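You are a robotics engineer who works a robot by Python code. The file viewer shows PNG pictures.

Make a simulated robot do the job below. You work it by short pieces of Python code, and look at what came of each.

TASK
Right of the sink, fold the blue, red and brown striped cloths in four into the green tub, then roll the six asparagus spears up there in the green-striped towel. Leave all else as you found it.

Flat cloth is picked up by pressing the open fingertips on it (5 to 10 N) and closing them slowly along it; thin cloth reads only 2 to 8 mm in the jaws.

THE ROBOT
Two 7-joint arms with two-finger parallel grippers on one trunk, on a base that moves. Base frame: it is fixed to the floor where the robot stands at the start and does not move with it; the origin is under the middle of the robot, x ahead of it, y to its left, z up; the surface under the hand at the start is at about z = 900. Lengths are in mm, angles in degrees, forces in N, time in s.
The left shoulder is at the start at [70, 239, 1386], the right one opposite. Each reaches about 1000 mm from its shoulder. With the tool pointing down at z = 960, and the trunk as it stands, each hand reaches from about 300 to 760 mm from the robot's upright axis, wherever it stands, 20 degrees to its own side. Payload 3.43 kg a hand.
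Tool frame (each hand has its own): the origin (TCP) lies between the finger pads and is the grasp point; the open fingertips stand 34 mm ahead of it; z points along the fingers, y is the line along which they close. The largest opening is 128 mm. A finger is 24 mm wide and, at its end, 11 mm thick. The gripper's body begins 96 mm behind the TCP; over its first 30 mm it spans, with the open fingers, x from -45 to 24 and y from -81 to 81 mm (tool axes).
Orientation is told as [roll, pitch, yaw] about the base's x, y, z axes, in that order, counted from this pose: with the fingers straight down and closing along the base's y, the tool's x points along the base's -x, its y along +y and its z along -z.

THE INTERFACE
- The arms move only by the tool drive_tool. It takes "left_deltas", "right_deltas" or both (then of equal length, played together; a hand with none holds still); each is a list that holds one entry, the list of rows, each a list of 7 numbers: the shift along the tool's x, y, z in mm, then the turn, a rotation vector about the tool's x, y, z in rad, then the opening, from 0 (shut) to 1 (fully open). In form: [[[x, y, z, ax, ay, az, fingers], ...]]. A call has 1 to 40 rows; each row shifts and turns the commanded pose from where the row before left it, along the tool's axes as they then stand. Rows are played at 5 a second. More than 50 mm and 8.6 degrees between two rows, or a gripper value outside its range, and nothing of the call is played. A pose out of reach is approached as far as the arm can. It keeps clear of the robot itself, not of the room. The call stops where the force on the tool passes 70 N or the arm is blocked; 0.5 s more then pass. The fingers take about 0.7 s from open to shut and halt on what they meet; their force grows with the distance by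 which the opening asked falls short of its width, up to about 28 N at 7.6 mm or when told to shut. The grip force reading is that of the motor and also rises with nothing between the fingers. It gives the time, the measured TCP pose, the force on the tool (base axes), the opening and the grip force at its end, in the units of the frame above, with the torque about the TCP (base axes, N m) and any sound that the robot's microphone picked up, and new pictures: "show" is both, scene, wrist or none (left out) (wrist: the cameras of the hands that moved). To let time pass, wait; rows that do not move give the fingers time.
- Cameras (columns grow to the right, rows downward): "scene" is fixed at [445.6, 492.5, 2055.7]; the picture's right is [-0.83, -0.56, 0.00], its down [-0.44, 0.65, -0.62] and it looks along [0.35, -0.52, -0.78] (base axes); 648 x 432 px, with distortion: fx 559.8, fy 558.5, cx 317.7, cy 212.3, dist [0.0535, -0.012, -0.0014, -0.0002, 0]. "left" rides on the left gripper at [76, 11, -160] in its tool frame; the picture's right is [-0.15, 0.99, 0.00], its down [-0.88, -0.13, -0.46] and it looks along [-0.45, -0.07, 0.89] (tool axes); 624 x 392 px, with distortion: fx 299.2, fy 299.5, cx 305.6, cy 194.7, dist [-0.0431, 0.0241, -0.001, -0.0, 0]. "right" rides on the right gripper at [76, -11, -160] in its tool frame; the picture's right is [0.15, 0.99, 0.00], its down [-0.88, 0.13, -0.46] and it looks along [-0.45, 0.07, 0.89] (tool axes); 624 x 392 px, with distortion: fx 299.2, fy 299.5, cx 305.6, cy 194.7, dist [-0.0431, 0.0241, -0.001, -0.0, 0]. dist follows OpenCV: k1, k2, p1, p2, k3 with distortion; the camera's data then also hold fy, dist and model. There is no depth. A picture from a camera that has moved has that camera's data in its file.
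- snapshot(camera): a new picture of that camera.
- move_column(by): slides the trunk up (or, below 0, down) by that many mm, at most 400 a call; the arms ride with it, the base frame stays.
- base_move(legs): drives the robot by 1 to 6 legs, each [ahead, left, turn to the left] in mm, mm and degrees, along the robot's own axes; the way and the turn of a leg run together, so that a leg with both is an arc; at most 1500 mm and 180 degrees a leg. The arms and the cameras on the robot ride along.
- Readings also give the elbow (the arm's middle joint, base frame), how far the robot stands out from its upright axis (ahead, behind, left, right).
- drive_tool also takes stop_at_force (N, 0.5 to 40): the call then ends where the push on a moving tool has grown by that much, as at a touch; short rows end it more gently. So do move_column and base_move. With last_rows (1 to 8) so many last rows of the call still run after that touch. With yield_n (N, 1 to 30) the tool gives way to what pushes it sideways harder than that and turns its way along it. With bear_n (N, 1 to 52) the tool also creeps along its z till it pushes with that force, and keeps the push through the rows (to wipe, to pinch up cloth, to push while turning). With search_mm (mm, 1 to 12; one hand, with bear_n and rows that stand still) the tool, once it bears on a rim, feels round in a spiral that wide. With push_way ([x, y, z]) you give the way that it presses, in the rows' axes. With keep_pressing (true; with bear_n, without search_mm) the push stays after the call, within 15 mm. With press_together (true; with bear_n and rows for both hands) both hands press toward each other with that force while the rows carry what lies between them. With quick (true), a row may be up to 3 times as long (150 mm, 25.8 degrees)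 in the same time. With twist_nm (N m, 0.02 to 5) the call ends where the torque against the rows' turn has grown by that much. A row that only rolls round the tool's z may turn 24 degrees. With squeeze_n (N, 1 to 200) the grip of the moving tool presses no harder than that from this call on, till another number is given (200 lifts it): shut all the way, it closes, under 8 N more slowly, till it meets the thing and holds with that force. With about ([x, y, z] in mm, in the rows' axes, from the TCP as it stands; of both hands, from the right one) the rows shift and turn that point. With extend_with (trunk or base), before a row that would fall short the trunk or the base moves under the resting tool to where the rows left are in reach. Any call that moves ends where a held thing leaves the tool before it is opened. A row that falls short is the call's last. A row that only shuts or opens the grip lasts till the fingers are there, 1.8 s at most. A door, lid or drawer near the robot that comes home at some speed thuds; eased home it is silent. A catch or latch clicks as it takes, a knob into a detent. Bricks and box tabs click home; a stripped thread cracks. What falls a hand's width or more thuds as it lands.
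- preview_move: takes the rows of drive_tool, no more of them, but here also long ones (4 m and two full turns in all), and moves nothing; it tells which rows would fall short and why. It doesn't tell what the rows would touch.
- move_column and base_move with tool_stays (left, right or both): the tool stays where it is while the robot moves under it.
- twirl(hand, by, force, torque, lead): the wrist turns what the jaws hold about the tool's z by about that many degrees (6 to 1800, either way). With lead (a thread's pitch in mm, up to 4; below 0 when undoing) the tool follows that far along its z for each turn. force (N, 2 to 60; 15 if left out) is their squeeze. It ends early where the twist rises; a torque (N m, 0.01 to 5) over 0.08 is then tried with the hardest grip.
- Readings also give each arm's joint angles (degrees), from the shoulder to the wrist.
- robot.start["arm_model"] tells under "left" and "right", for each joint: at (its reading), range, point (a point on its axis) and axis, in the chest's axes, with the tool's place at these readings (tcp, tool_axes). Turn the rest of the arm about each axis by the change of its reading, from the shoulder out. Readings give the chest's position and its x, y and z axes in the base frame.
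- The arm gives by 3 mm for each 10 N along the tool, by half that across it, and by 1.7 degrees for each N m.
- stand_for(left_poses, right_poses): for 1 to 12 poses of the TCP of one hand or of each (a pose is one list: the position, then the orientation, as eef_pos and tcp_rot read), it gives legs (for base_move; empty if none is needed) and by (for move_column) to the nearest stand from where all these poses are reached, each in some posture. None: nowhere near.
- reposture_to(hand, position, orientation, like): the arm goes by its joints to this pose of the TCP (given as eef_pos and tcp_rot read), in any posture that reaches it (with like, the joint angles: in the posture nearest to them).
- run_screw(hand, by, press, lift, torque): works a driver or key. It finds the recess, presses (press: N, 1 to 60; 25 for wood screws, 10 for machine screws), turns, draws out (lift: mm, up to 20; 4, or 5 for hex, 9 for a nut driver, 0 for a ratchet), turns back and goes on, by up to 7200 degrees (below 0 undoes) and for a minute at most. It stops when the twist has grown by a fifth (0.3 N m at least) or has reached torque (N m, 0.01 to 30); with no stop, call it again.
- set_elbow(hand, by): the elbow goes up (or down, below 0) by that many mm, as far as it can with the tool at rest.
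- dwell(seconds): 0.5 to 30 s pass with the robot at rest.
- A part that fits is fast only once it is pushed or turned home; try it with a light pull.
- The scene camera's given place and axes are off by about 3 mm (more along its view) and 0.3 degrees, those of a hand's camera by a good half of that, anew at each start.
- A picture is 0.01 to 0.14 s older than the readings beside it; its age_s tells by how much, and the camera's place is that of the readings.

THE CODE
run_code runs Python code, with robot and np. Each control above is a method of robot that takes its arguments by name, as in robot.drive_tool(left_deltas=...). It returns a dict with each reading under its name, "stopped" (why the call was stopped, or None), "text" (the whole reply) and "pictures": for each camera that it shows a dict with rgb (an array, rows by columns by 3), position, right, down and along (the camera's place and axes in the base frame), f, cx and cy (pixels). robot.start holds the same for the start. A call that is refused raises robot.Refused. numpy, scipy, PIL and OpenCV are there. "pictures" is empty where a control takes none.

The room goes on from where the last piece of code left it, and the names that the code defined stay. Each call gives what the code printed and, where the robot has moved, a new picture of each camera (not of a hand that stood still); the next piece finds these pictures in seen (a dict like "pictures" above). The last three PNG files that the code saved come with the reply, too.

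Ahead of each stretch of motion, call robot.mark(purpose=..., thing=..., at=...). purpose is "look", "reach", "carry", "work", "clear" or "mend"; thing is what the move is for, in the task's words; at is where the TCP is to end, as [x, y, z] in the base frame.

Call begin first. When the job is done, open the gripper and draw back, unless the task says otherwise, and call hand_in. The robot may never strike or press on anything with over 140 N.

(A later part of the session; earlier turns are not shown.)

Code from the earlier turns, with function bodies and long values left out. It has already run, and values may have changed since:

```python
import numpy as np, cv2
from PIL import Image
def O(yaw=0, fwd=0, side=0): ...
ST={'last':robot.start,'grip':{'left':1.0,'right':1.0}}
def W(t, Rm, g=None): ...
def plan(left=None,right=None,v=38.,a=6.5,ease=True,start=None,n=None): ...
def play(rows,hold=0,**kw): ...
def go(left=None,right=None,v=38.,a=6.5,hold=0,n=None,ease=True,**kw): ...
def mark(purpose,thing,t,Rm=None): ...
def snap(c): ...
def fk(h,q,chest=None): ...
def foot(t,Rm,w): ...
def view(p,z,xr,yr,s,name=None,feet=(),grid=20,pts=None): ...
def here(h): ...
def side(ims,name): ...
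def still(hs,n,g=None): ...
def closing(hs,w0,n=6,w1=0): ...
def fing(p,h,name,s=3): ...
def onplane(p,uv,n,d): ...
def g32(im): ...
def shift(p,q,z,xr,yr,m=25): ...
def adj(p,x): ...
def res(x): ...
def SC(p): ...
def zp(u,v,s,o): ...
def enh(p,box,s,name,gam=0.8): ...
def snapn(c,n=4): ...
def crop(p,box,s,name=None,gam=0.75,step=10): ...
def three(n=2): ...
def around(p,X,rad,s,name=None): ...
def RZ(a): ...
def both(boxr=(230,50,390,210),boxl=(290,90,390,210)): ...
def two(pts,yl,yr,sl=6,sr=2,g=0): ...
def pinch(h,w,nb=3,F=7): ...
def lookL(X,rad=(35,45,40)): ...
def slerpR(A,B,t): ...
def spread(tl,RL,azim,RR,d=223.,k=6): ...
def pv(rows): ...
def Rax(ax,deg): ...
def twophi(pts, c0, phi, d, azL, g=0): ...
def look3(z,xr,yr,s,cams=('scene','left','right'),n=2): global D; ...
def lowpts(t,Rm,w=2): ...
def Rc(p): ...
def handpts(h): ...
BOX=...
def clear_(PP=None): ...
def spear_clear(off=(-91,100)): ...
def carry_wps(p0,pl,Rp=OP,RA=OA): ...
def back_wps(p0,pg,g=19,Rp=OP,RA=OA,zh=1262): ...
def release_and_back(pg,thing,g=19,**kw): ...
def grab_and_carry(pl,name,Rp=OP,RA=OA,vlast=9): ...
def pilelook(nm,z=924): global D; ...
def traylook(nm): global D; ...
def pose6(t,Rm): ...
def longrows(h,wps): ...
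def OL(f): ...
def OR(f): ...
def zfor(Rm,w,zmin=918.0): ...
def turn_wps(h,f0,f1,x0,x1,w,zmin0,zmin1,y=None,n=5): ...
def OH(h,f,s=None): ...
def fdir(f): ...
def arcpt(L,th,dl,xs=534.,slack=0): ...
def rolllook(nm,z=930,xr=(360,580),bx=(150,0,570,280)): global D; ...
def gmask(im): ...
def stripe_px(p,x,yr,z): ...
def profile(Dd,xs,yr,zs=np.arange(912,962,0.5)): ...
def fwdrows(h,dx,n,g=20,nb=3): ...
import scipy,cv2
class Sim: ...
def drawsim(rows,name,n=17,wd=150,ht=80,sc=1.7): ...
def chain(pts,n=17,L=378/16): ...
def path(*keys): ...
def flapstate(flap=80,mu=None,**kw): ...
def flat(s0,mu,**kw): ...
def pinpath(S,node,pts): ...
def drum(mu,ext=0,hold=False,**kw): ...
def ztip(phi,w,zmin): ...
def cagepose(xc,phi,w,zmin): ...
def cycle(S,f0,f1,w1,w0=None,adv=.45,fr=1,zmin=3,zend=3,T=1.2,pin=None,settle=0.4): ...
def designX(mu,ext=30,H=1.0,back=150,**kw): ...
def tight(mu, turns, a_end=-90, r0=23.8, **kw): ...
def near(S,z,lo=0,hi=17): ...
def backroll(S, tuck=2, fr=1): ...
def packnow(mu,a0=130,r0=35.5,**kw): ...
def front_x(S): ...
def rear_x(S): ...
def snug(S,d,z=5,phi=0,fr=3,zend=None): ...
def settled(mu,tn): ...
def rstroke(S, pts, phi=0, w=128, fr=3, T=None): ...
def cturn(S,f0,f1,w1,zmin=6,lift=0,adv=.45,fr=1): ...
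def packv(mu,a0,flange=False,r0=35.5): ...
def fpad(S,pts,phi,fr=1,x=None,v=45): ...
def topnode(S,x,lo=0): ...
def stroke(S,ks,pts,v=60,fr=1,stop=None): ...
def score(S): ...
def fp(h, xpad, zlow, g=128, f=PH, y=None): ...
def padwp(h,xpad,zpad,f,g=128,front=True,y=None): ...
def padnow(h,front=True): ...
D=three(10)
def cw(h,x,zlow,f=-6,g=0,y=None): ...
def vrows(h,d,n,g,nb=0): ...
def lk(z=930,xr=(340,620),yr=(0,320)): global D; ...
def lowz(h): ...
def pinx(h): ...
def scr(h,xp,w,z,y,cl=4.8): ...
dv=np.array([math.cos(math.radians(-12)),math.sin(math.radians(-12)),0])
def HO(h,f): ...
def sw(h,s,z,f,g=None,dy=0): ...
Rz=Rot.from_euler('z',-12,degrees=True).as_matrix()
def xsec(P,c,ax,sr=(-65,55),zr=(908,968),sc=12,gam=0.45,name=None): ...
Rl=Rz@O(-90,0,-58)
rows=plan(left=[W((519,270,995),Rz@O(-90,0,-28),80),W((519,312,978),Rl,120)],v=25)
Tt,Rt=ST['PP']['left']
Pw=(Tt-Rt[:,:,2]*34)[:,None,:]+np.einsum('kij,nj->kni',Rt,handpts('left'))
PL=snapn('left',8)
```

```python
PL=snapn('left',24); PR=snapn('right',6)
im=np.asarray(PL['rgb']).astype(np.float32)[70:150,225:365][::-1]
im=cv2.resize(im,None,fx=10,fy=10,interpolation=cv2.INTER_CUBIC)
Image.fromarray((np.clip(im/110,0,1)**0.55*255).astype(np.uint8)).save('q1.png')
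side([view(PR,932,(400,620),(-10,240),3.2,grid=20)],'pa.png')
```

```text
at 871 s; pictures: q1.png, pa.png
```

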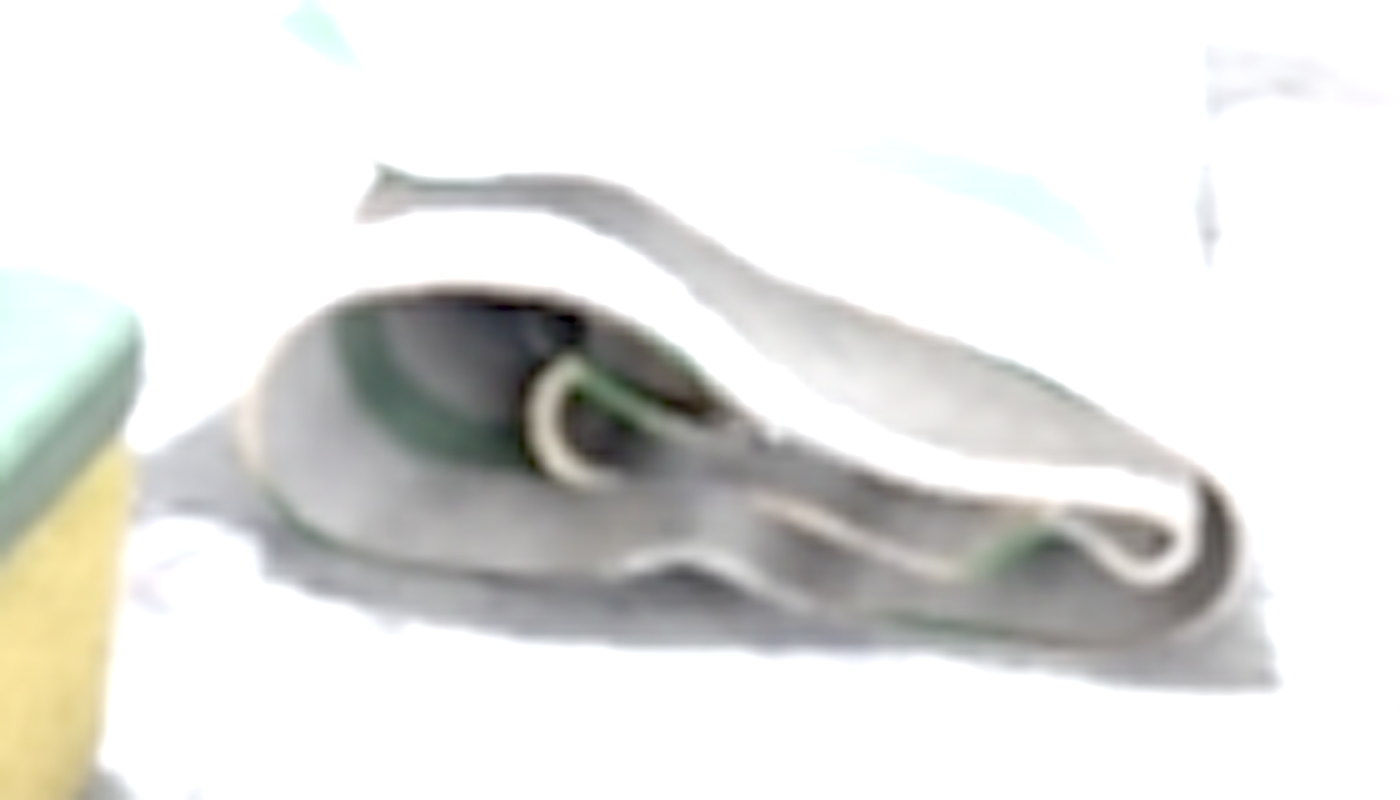

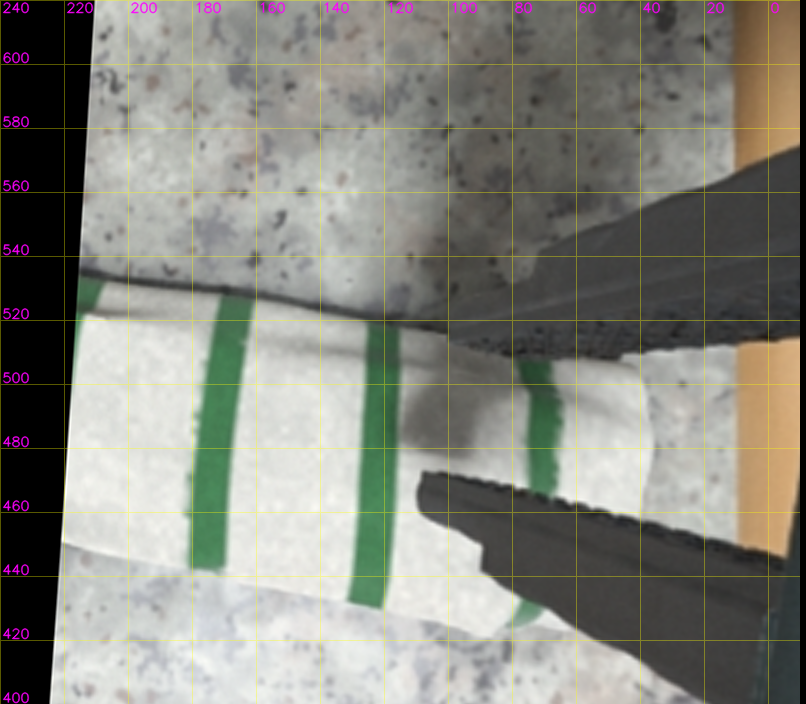

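```python
Lw=[W((470,320,1060),Rz@O(-90,4,-15),128)]; Rw=[W((440,40,1070),HO('right',4),128)]
rows=plan(left=Lw,right=Rw,v=25)
print(pv(rows),clear_())
if 'every row is in reach' in pv(rows) and not clear_():
    mark('clear','green-striped towel',Lw[0][0],Lw[0][1])
    r=play(rows,hold=1)
    robot.dwell(seconds=3)
    D=three(4)
    side([view(D[c],925,(330,800),(-20,480),1.7,grid=50) for c in('left','right')],'pa.png')
    S=robot.snapshot(camera='scene')['pictures']['scene']; S0=robot.start['pictures']['scene']
    Image.fromarray(np.hstack([cv2.resize(np.asarray(p['rgb']),None,fx=1.5,fy=1.5,interpolation=cv2.INTER_CUBIC) for p in (S0,S)])).save('q1.png')
```

```text
n=9 every row is in reach {}
t 873.7 stopped: None
  left tip [ 471.1  320.7 1059.4] rpy [3.9, -14.8, -102.2] F [0.9, -0.3, -0.9] w 126.4 gf 0.1 q [78, 70, -99, 121, 85, -63, -52] elb [244.0, 630.0, 1417.0]
  right tip [ 440.5   40.7 1069.9] rpy [3.9, 7.0, -102.2] F [0.5, 1.1, -0.3] w 127.9 gf 0.0 q [90, 12, -111, 121, -109, 68, 36] elb [496.0, -298.0, 1450.0]
  | left joints allow a turn about the tool's z of: [120.0, -220.0]
  | right joints allow a turn about the tool's z of: [160.0, -230.0]
at 877 s; pictures: scene, right, left, pa.png, q1.png
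```

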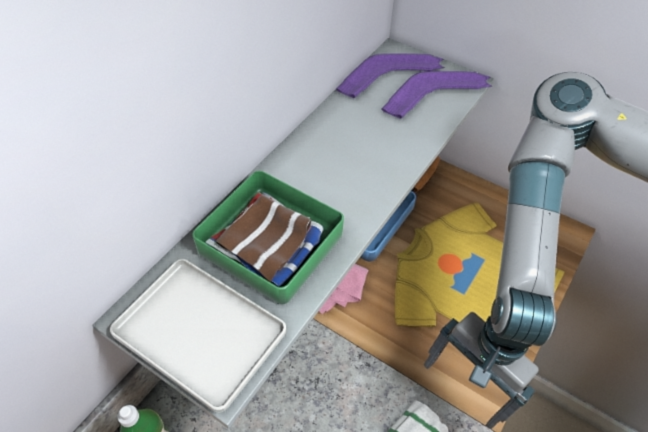

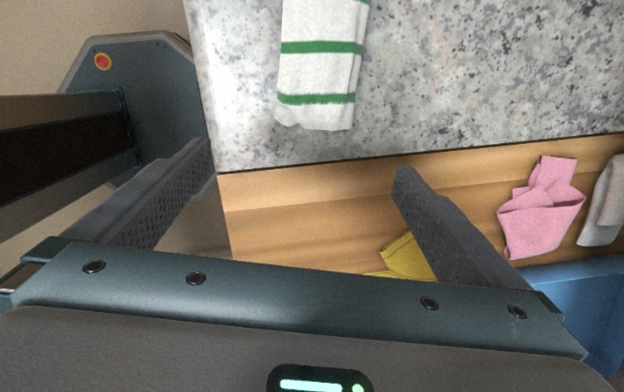

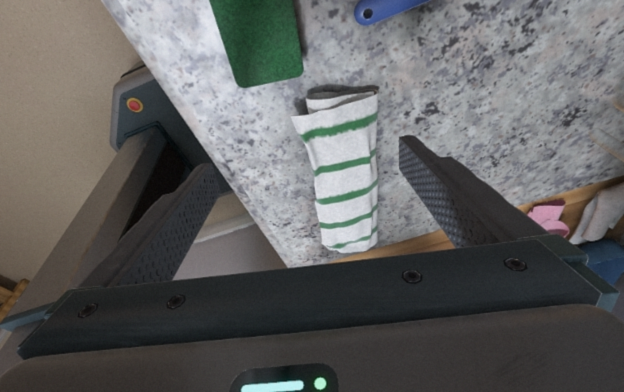

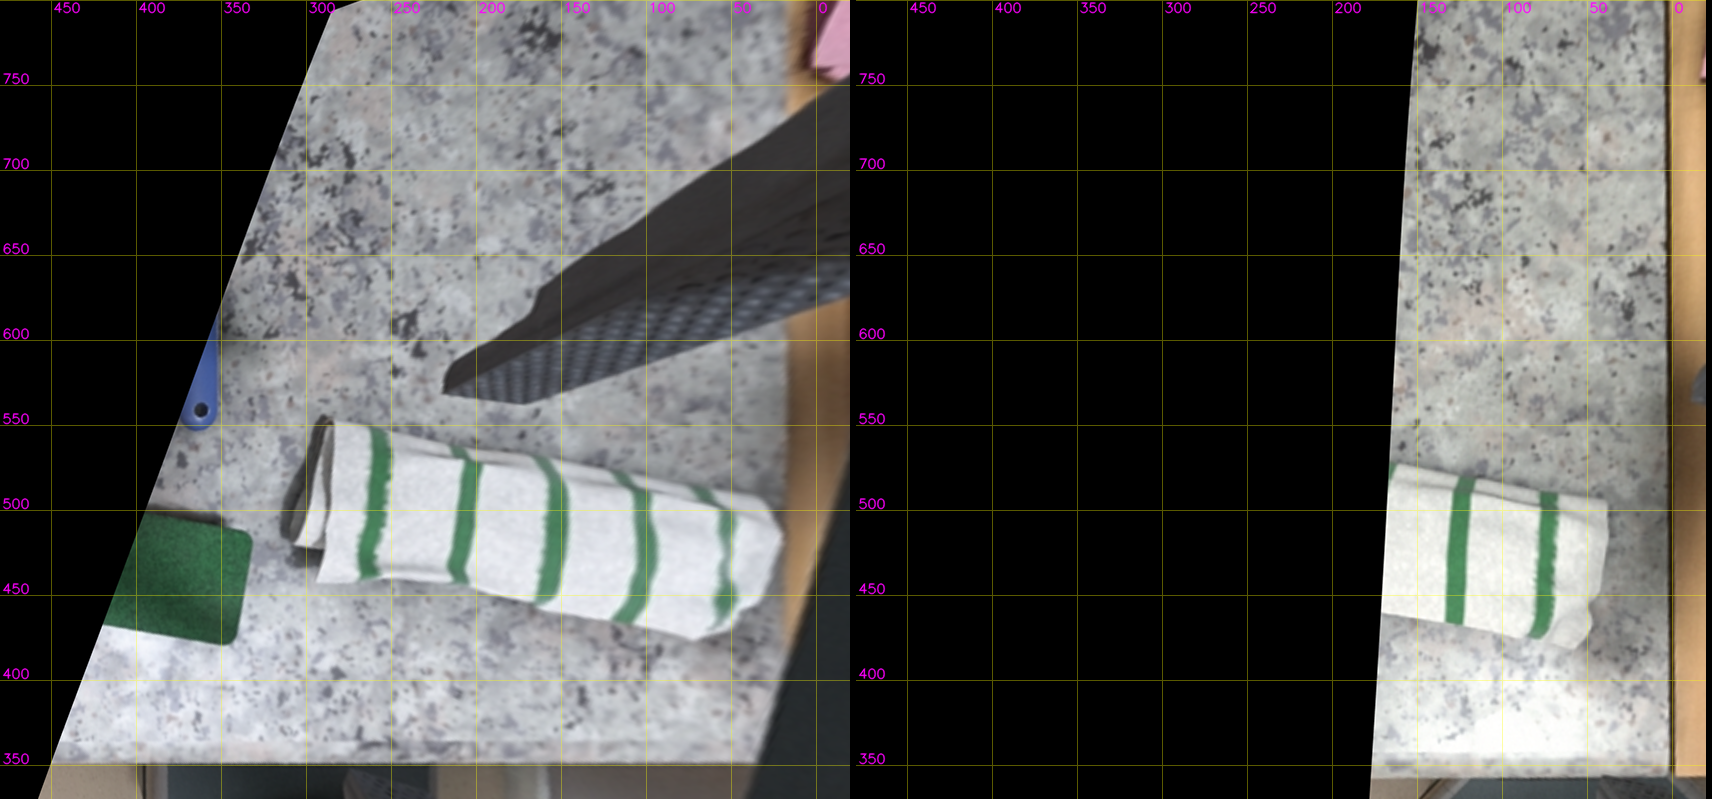

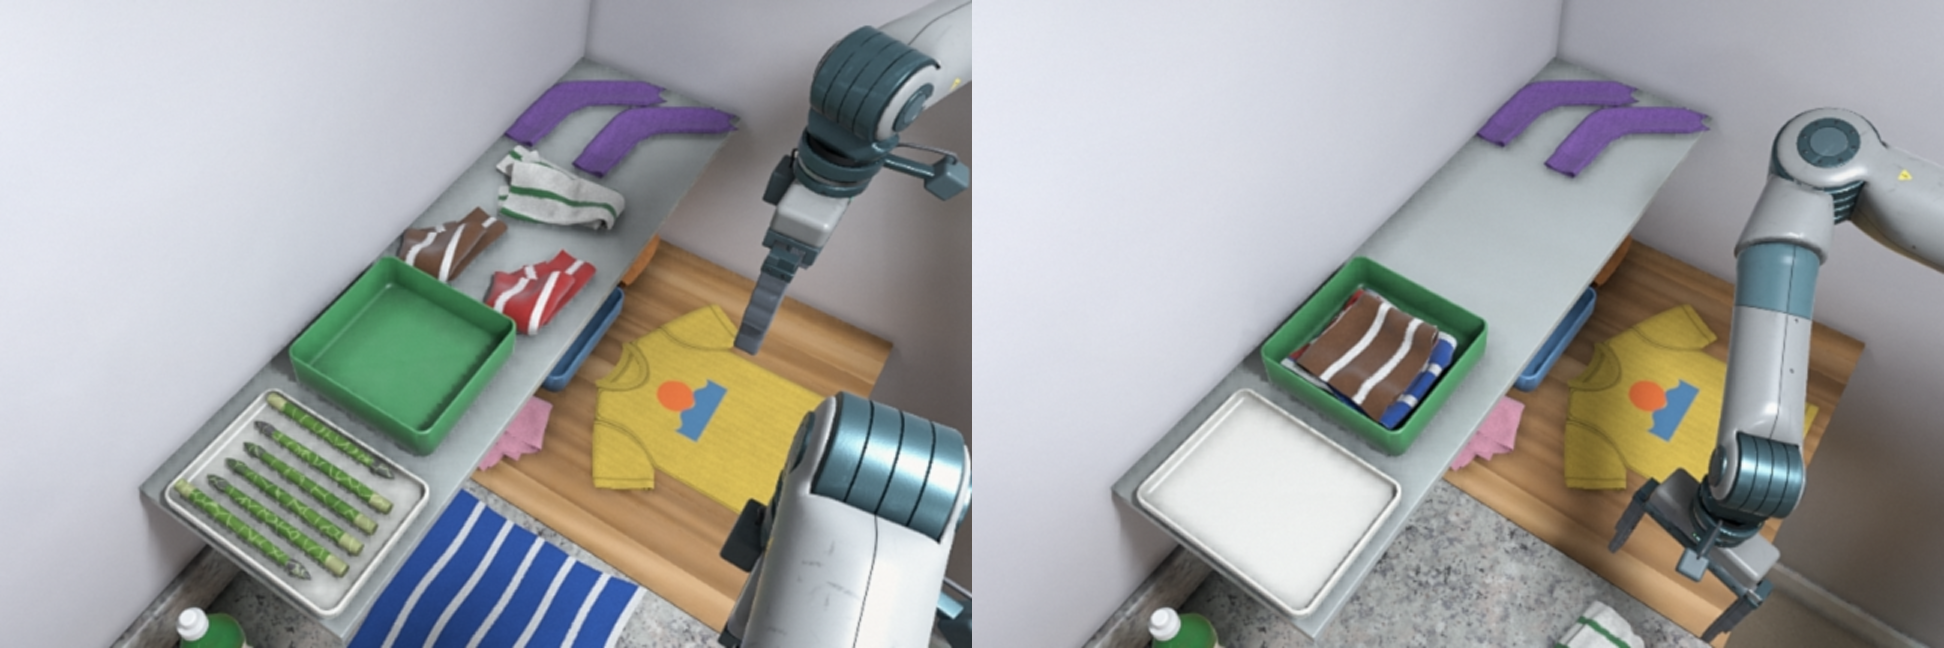

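Request:
hand_in()

```text
Handed in.
```

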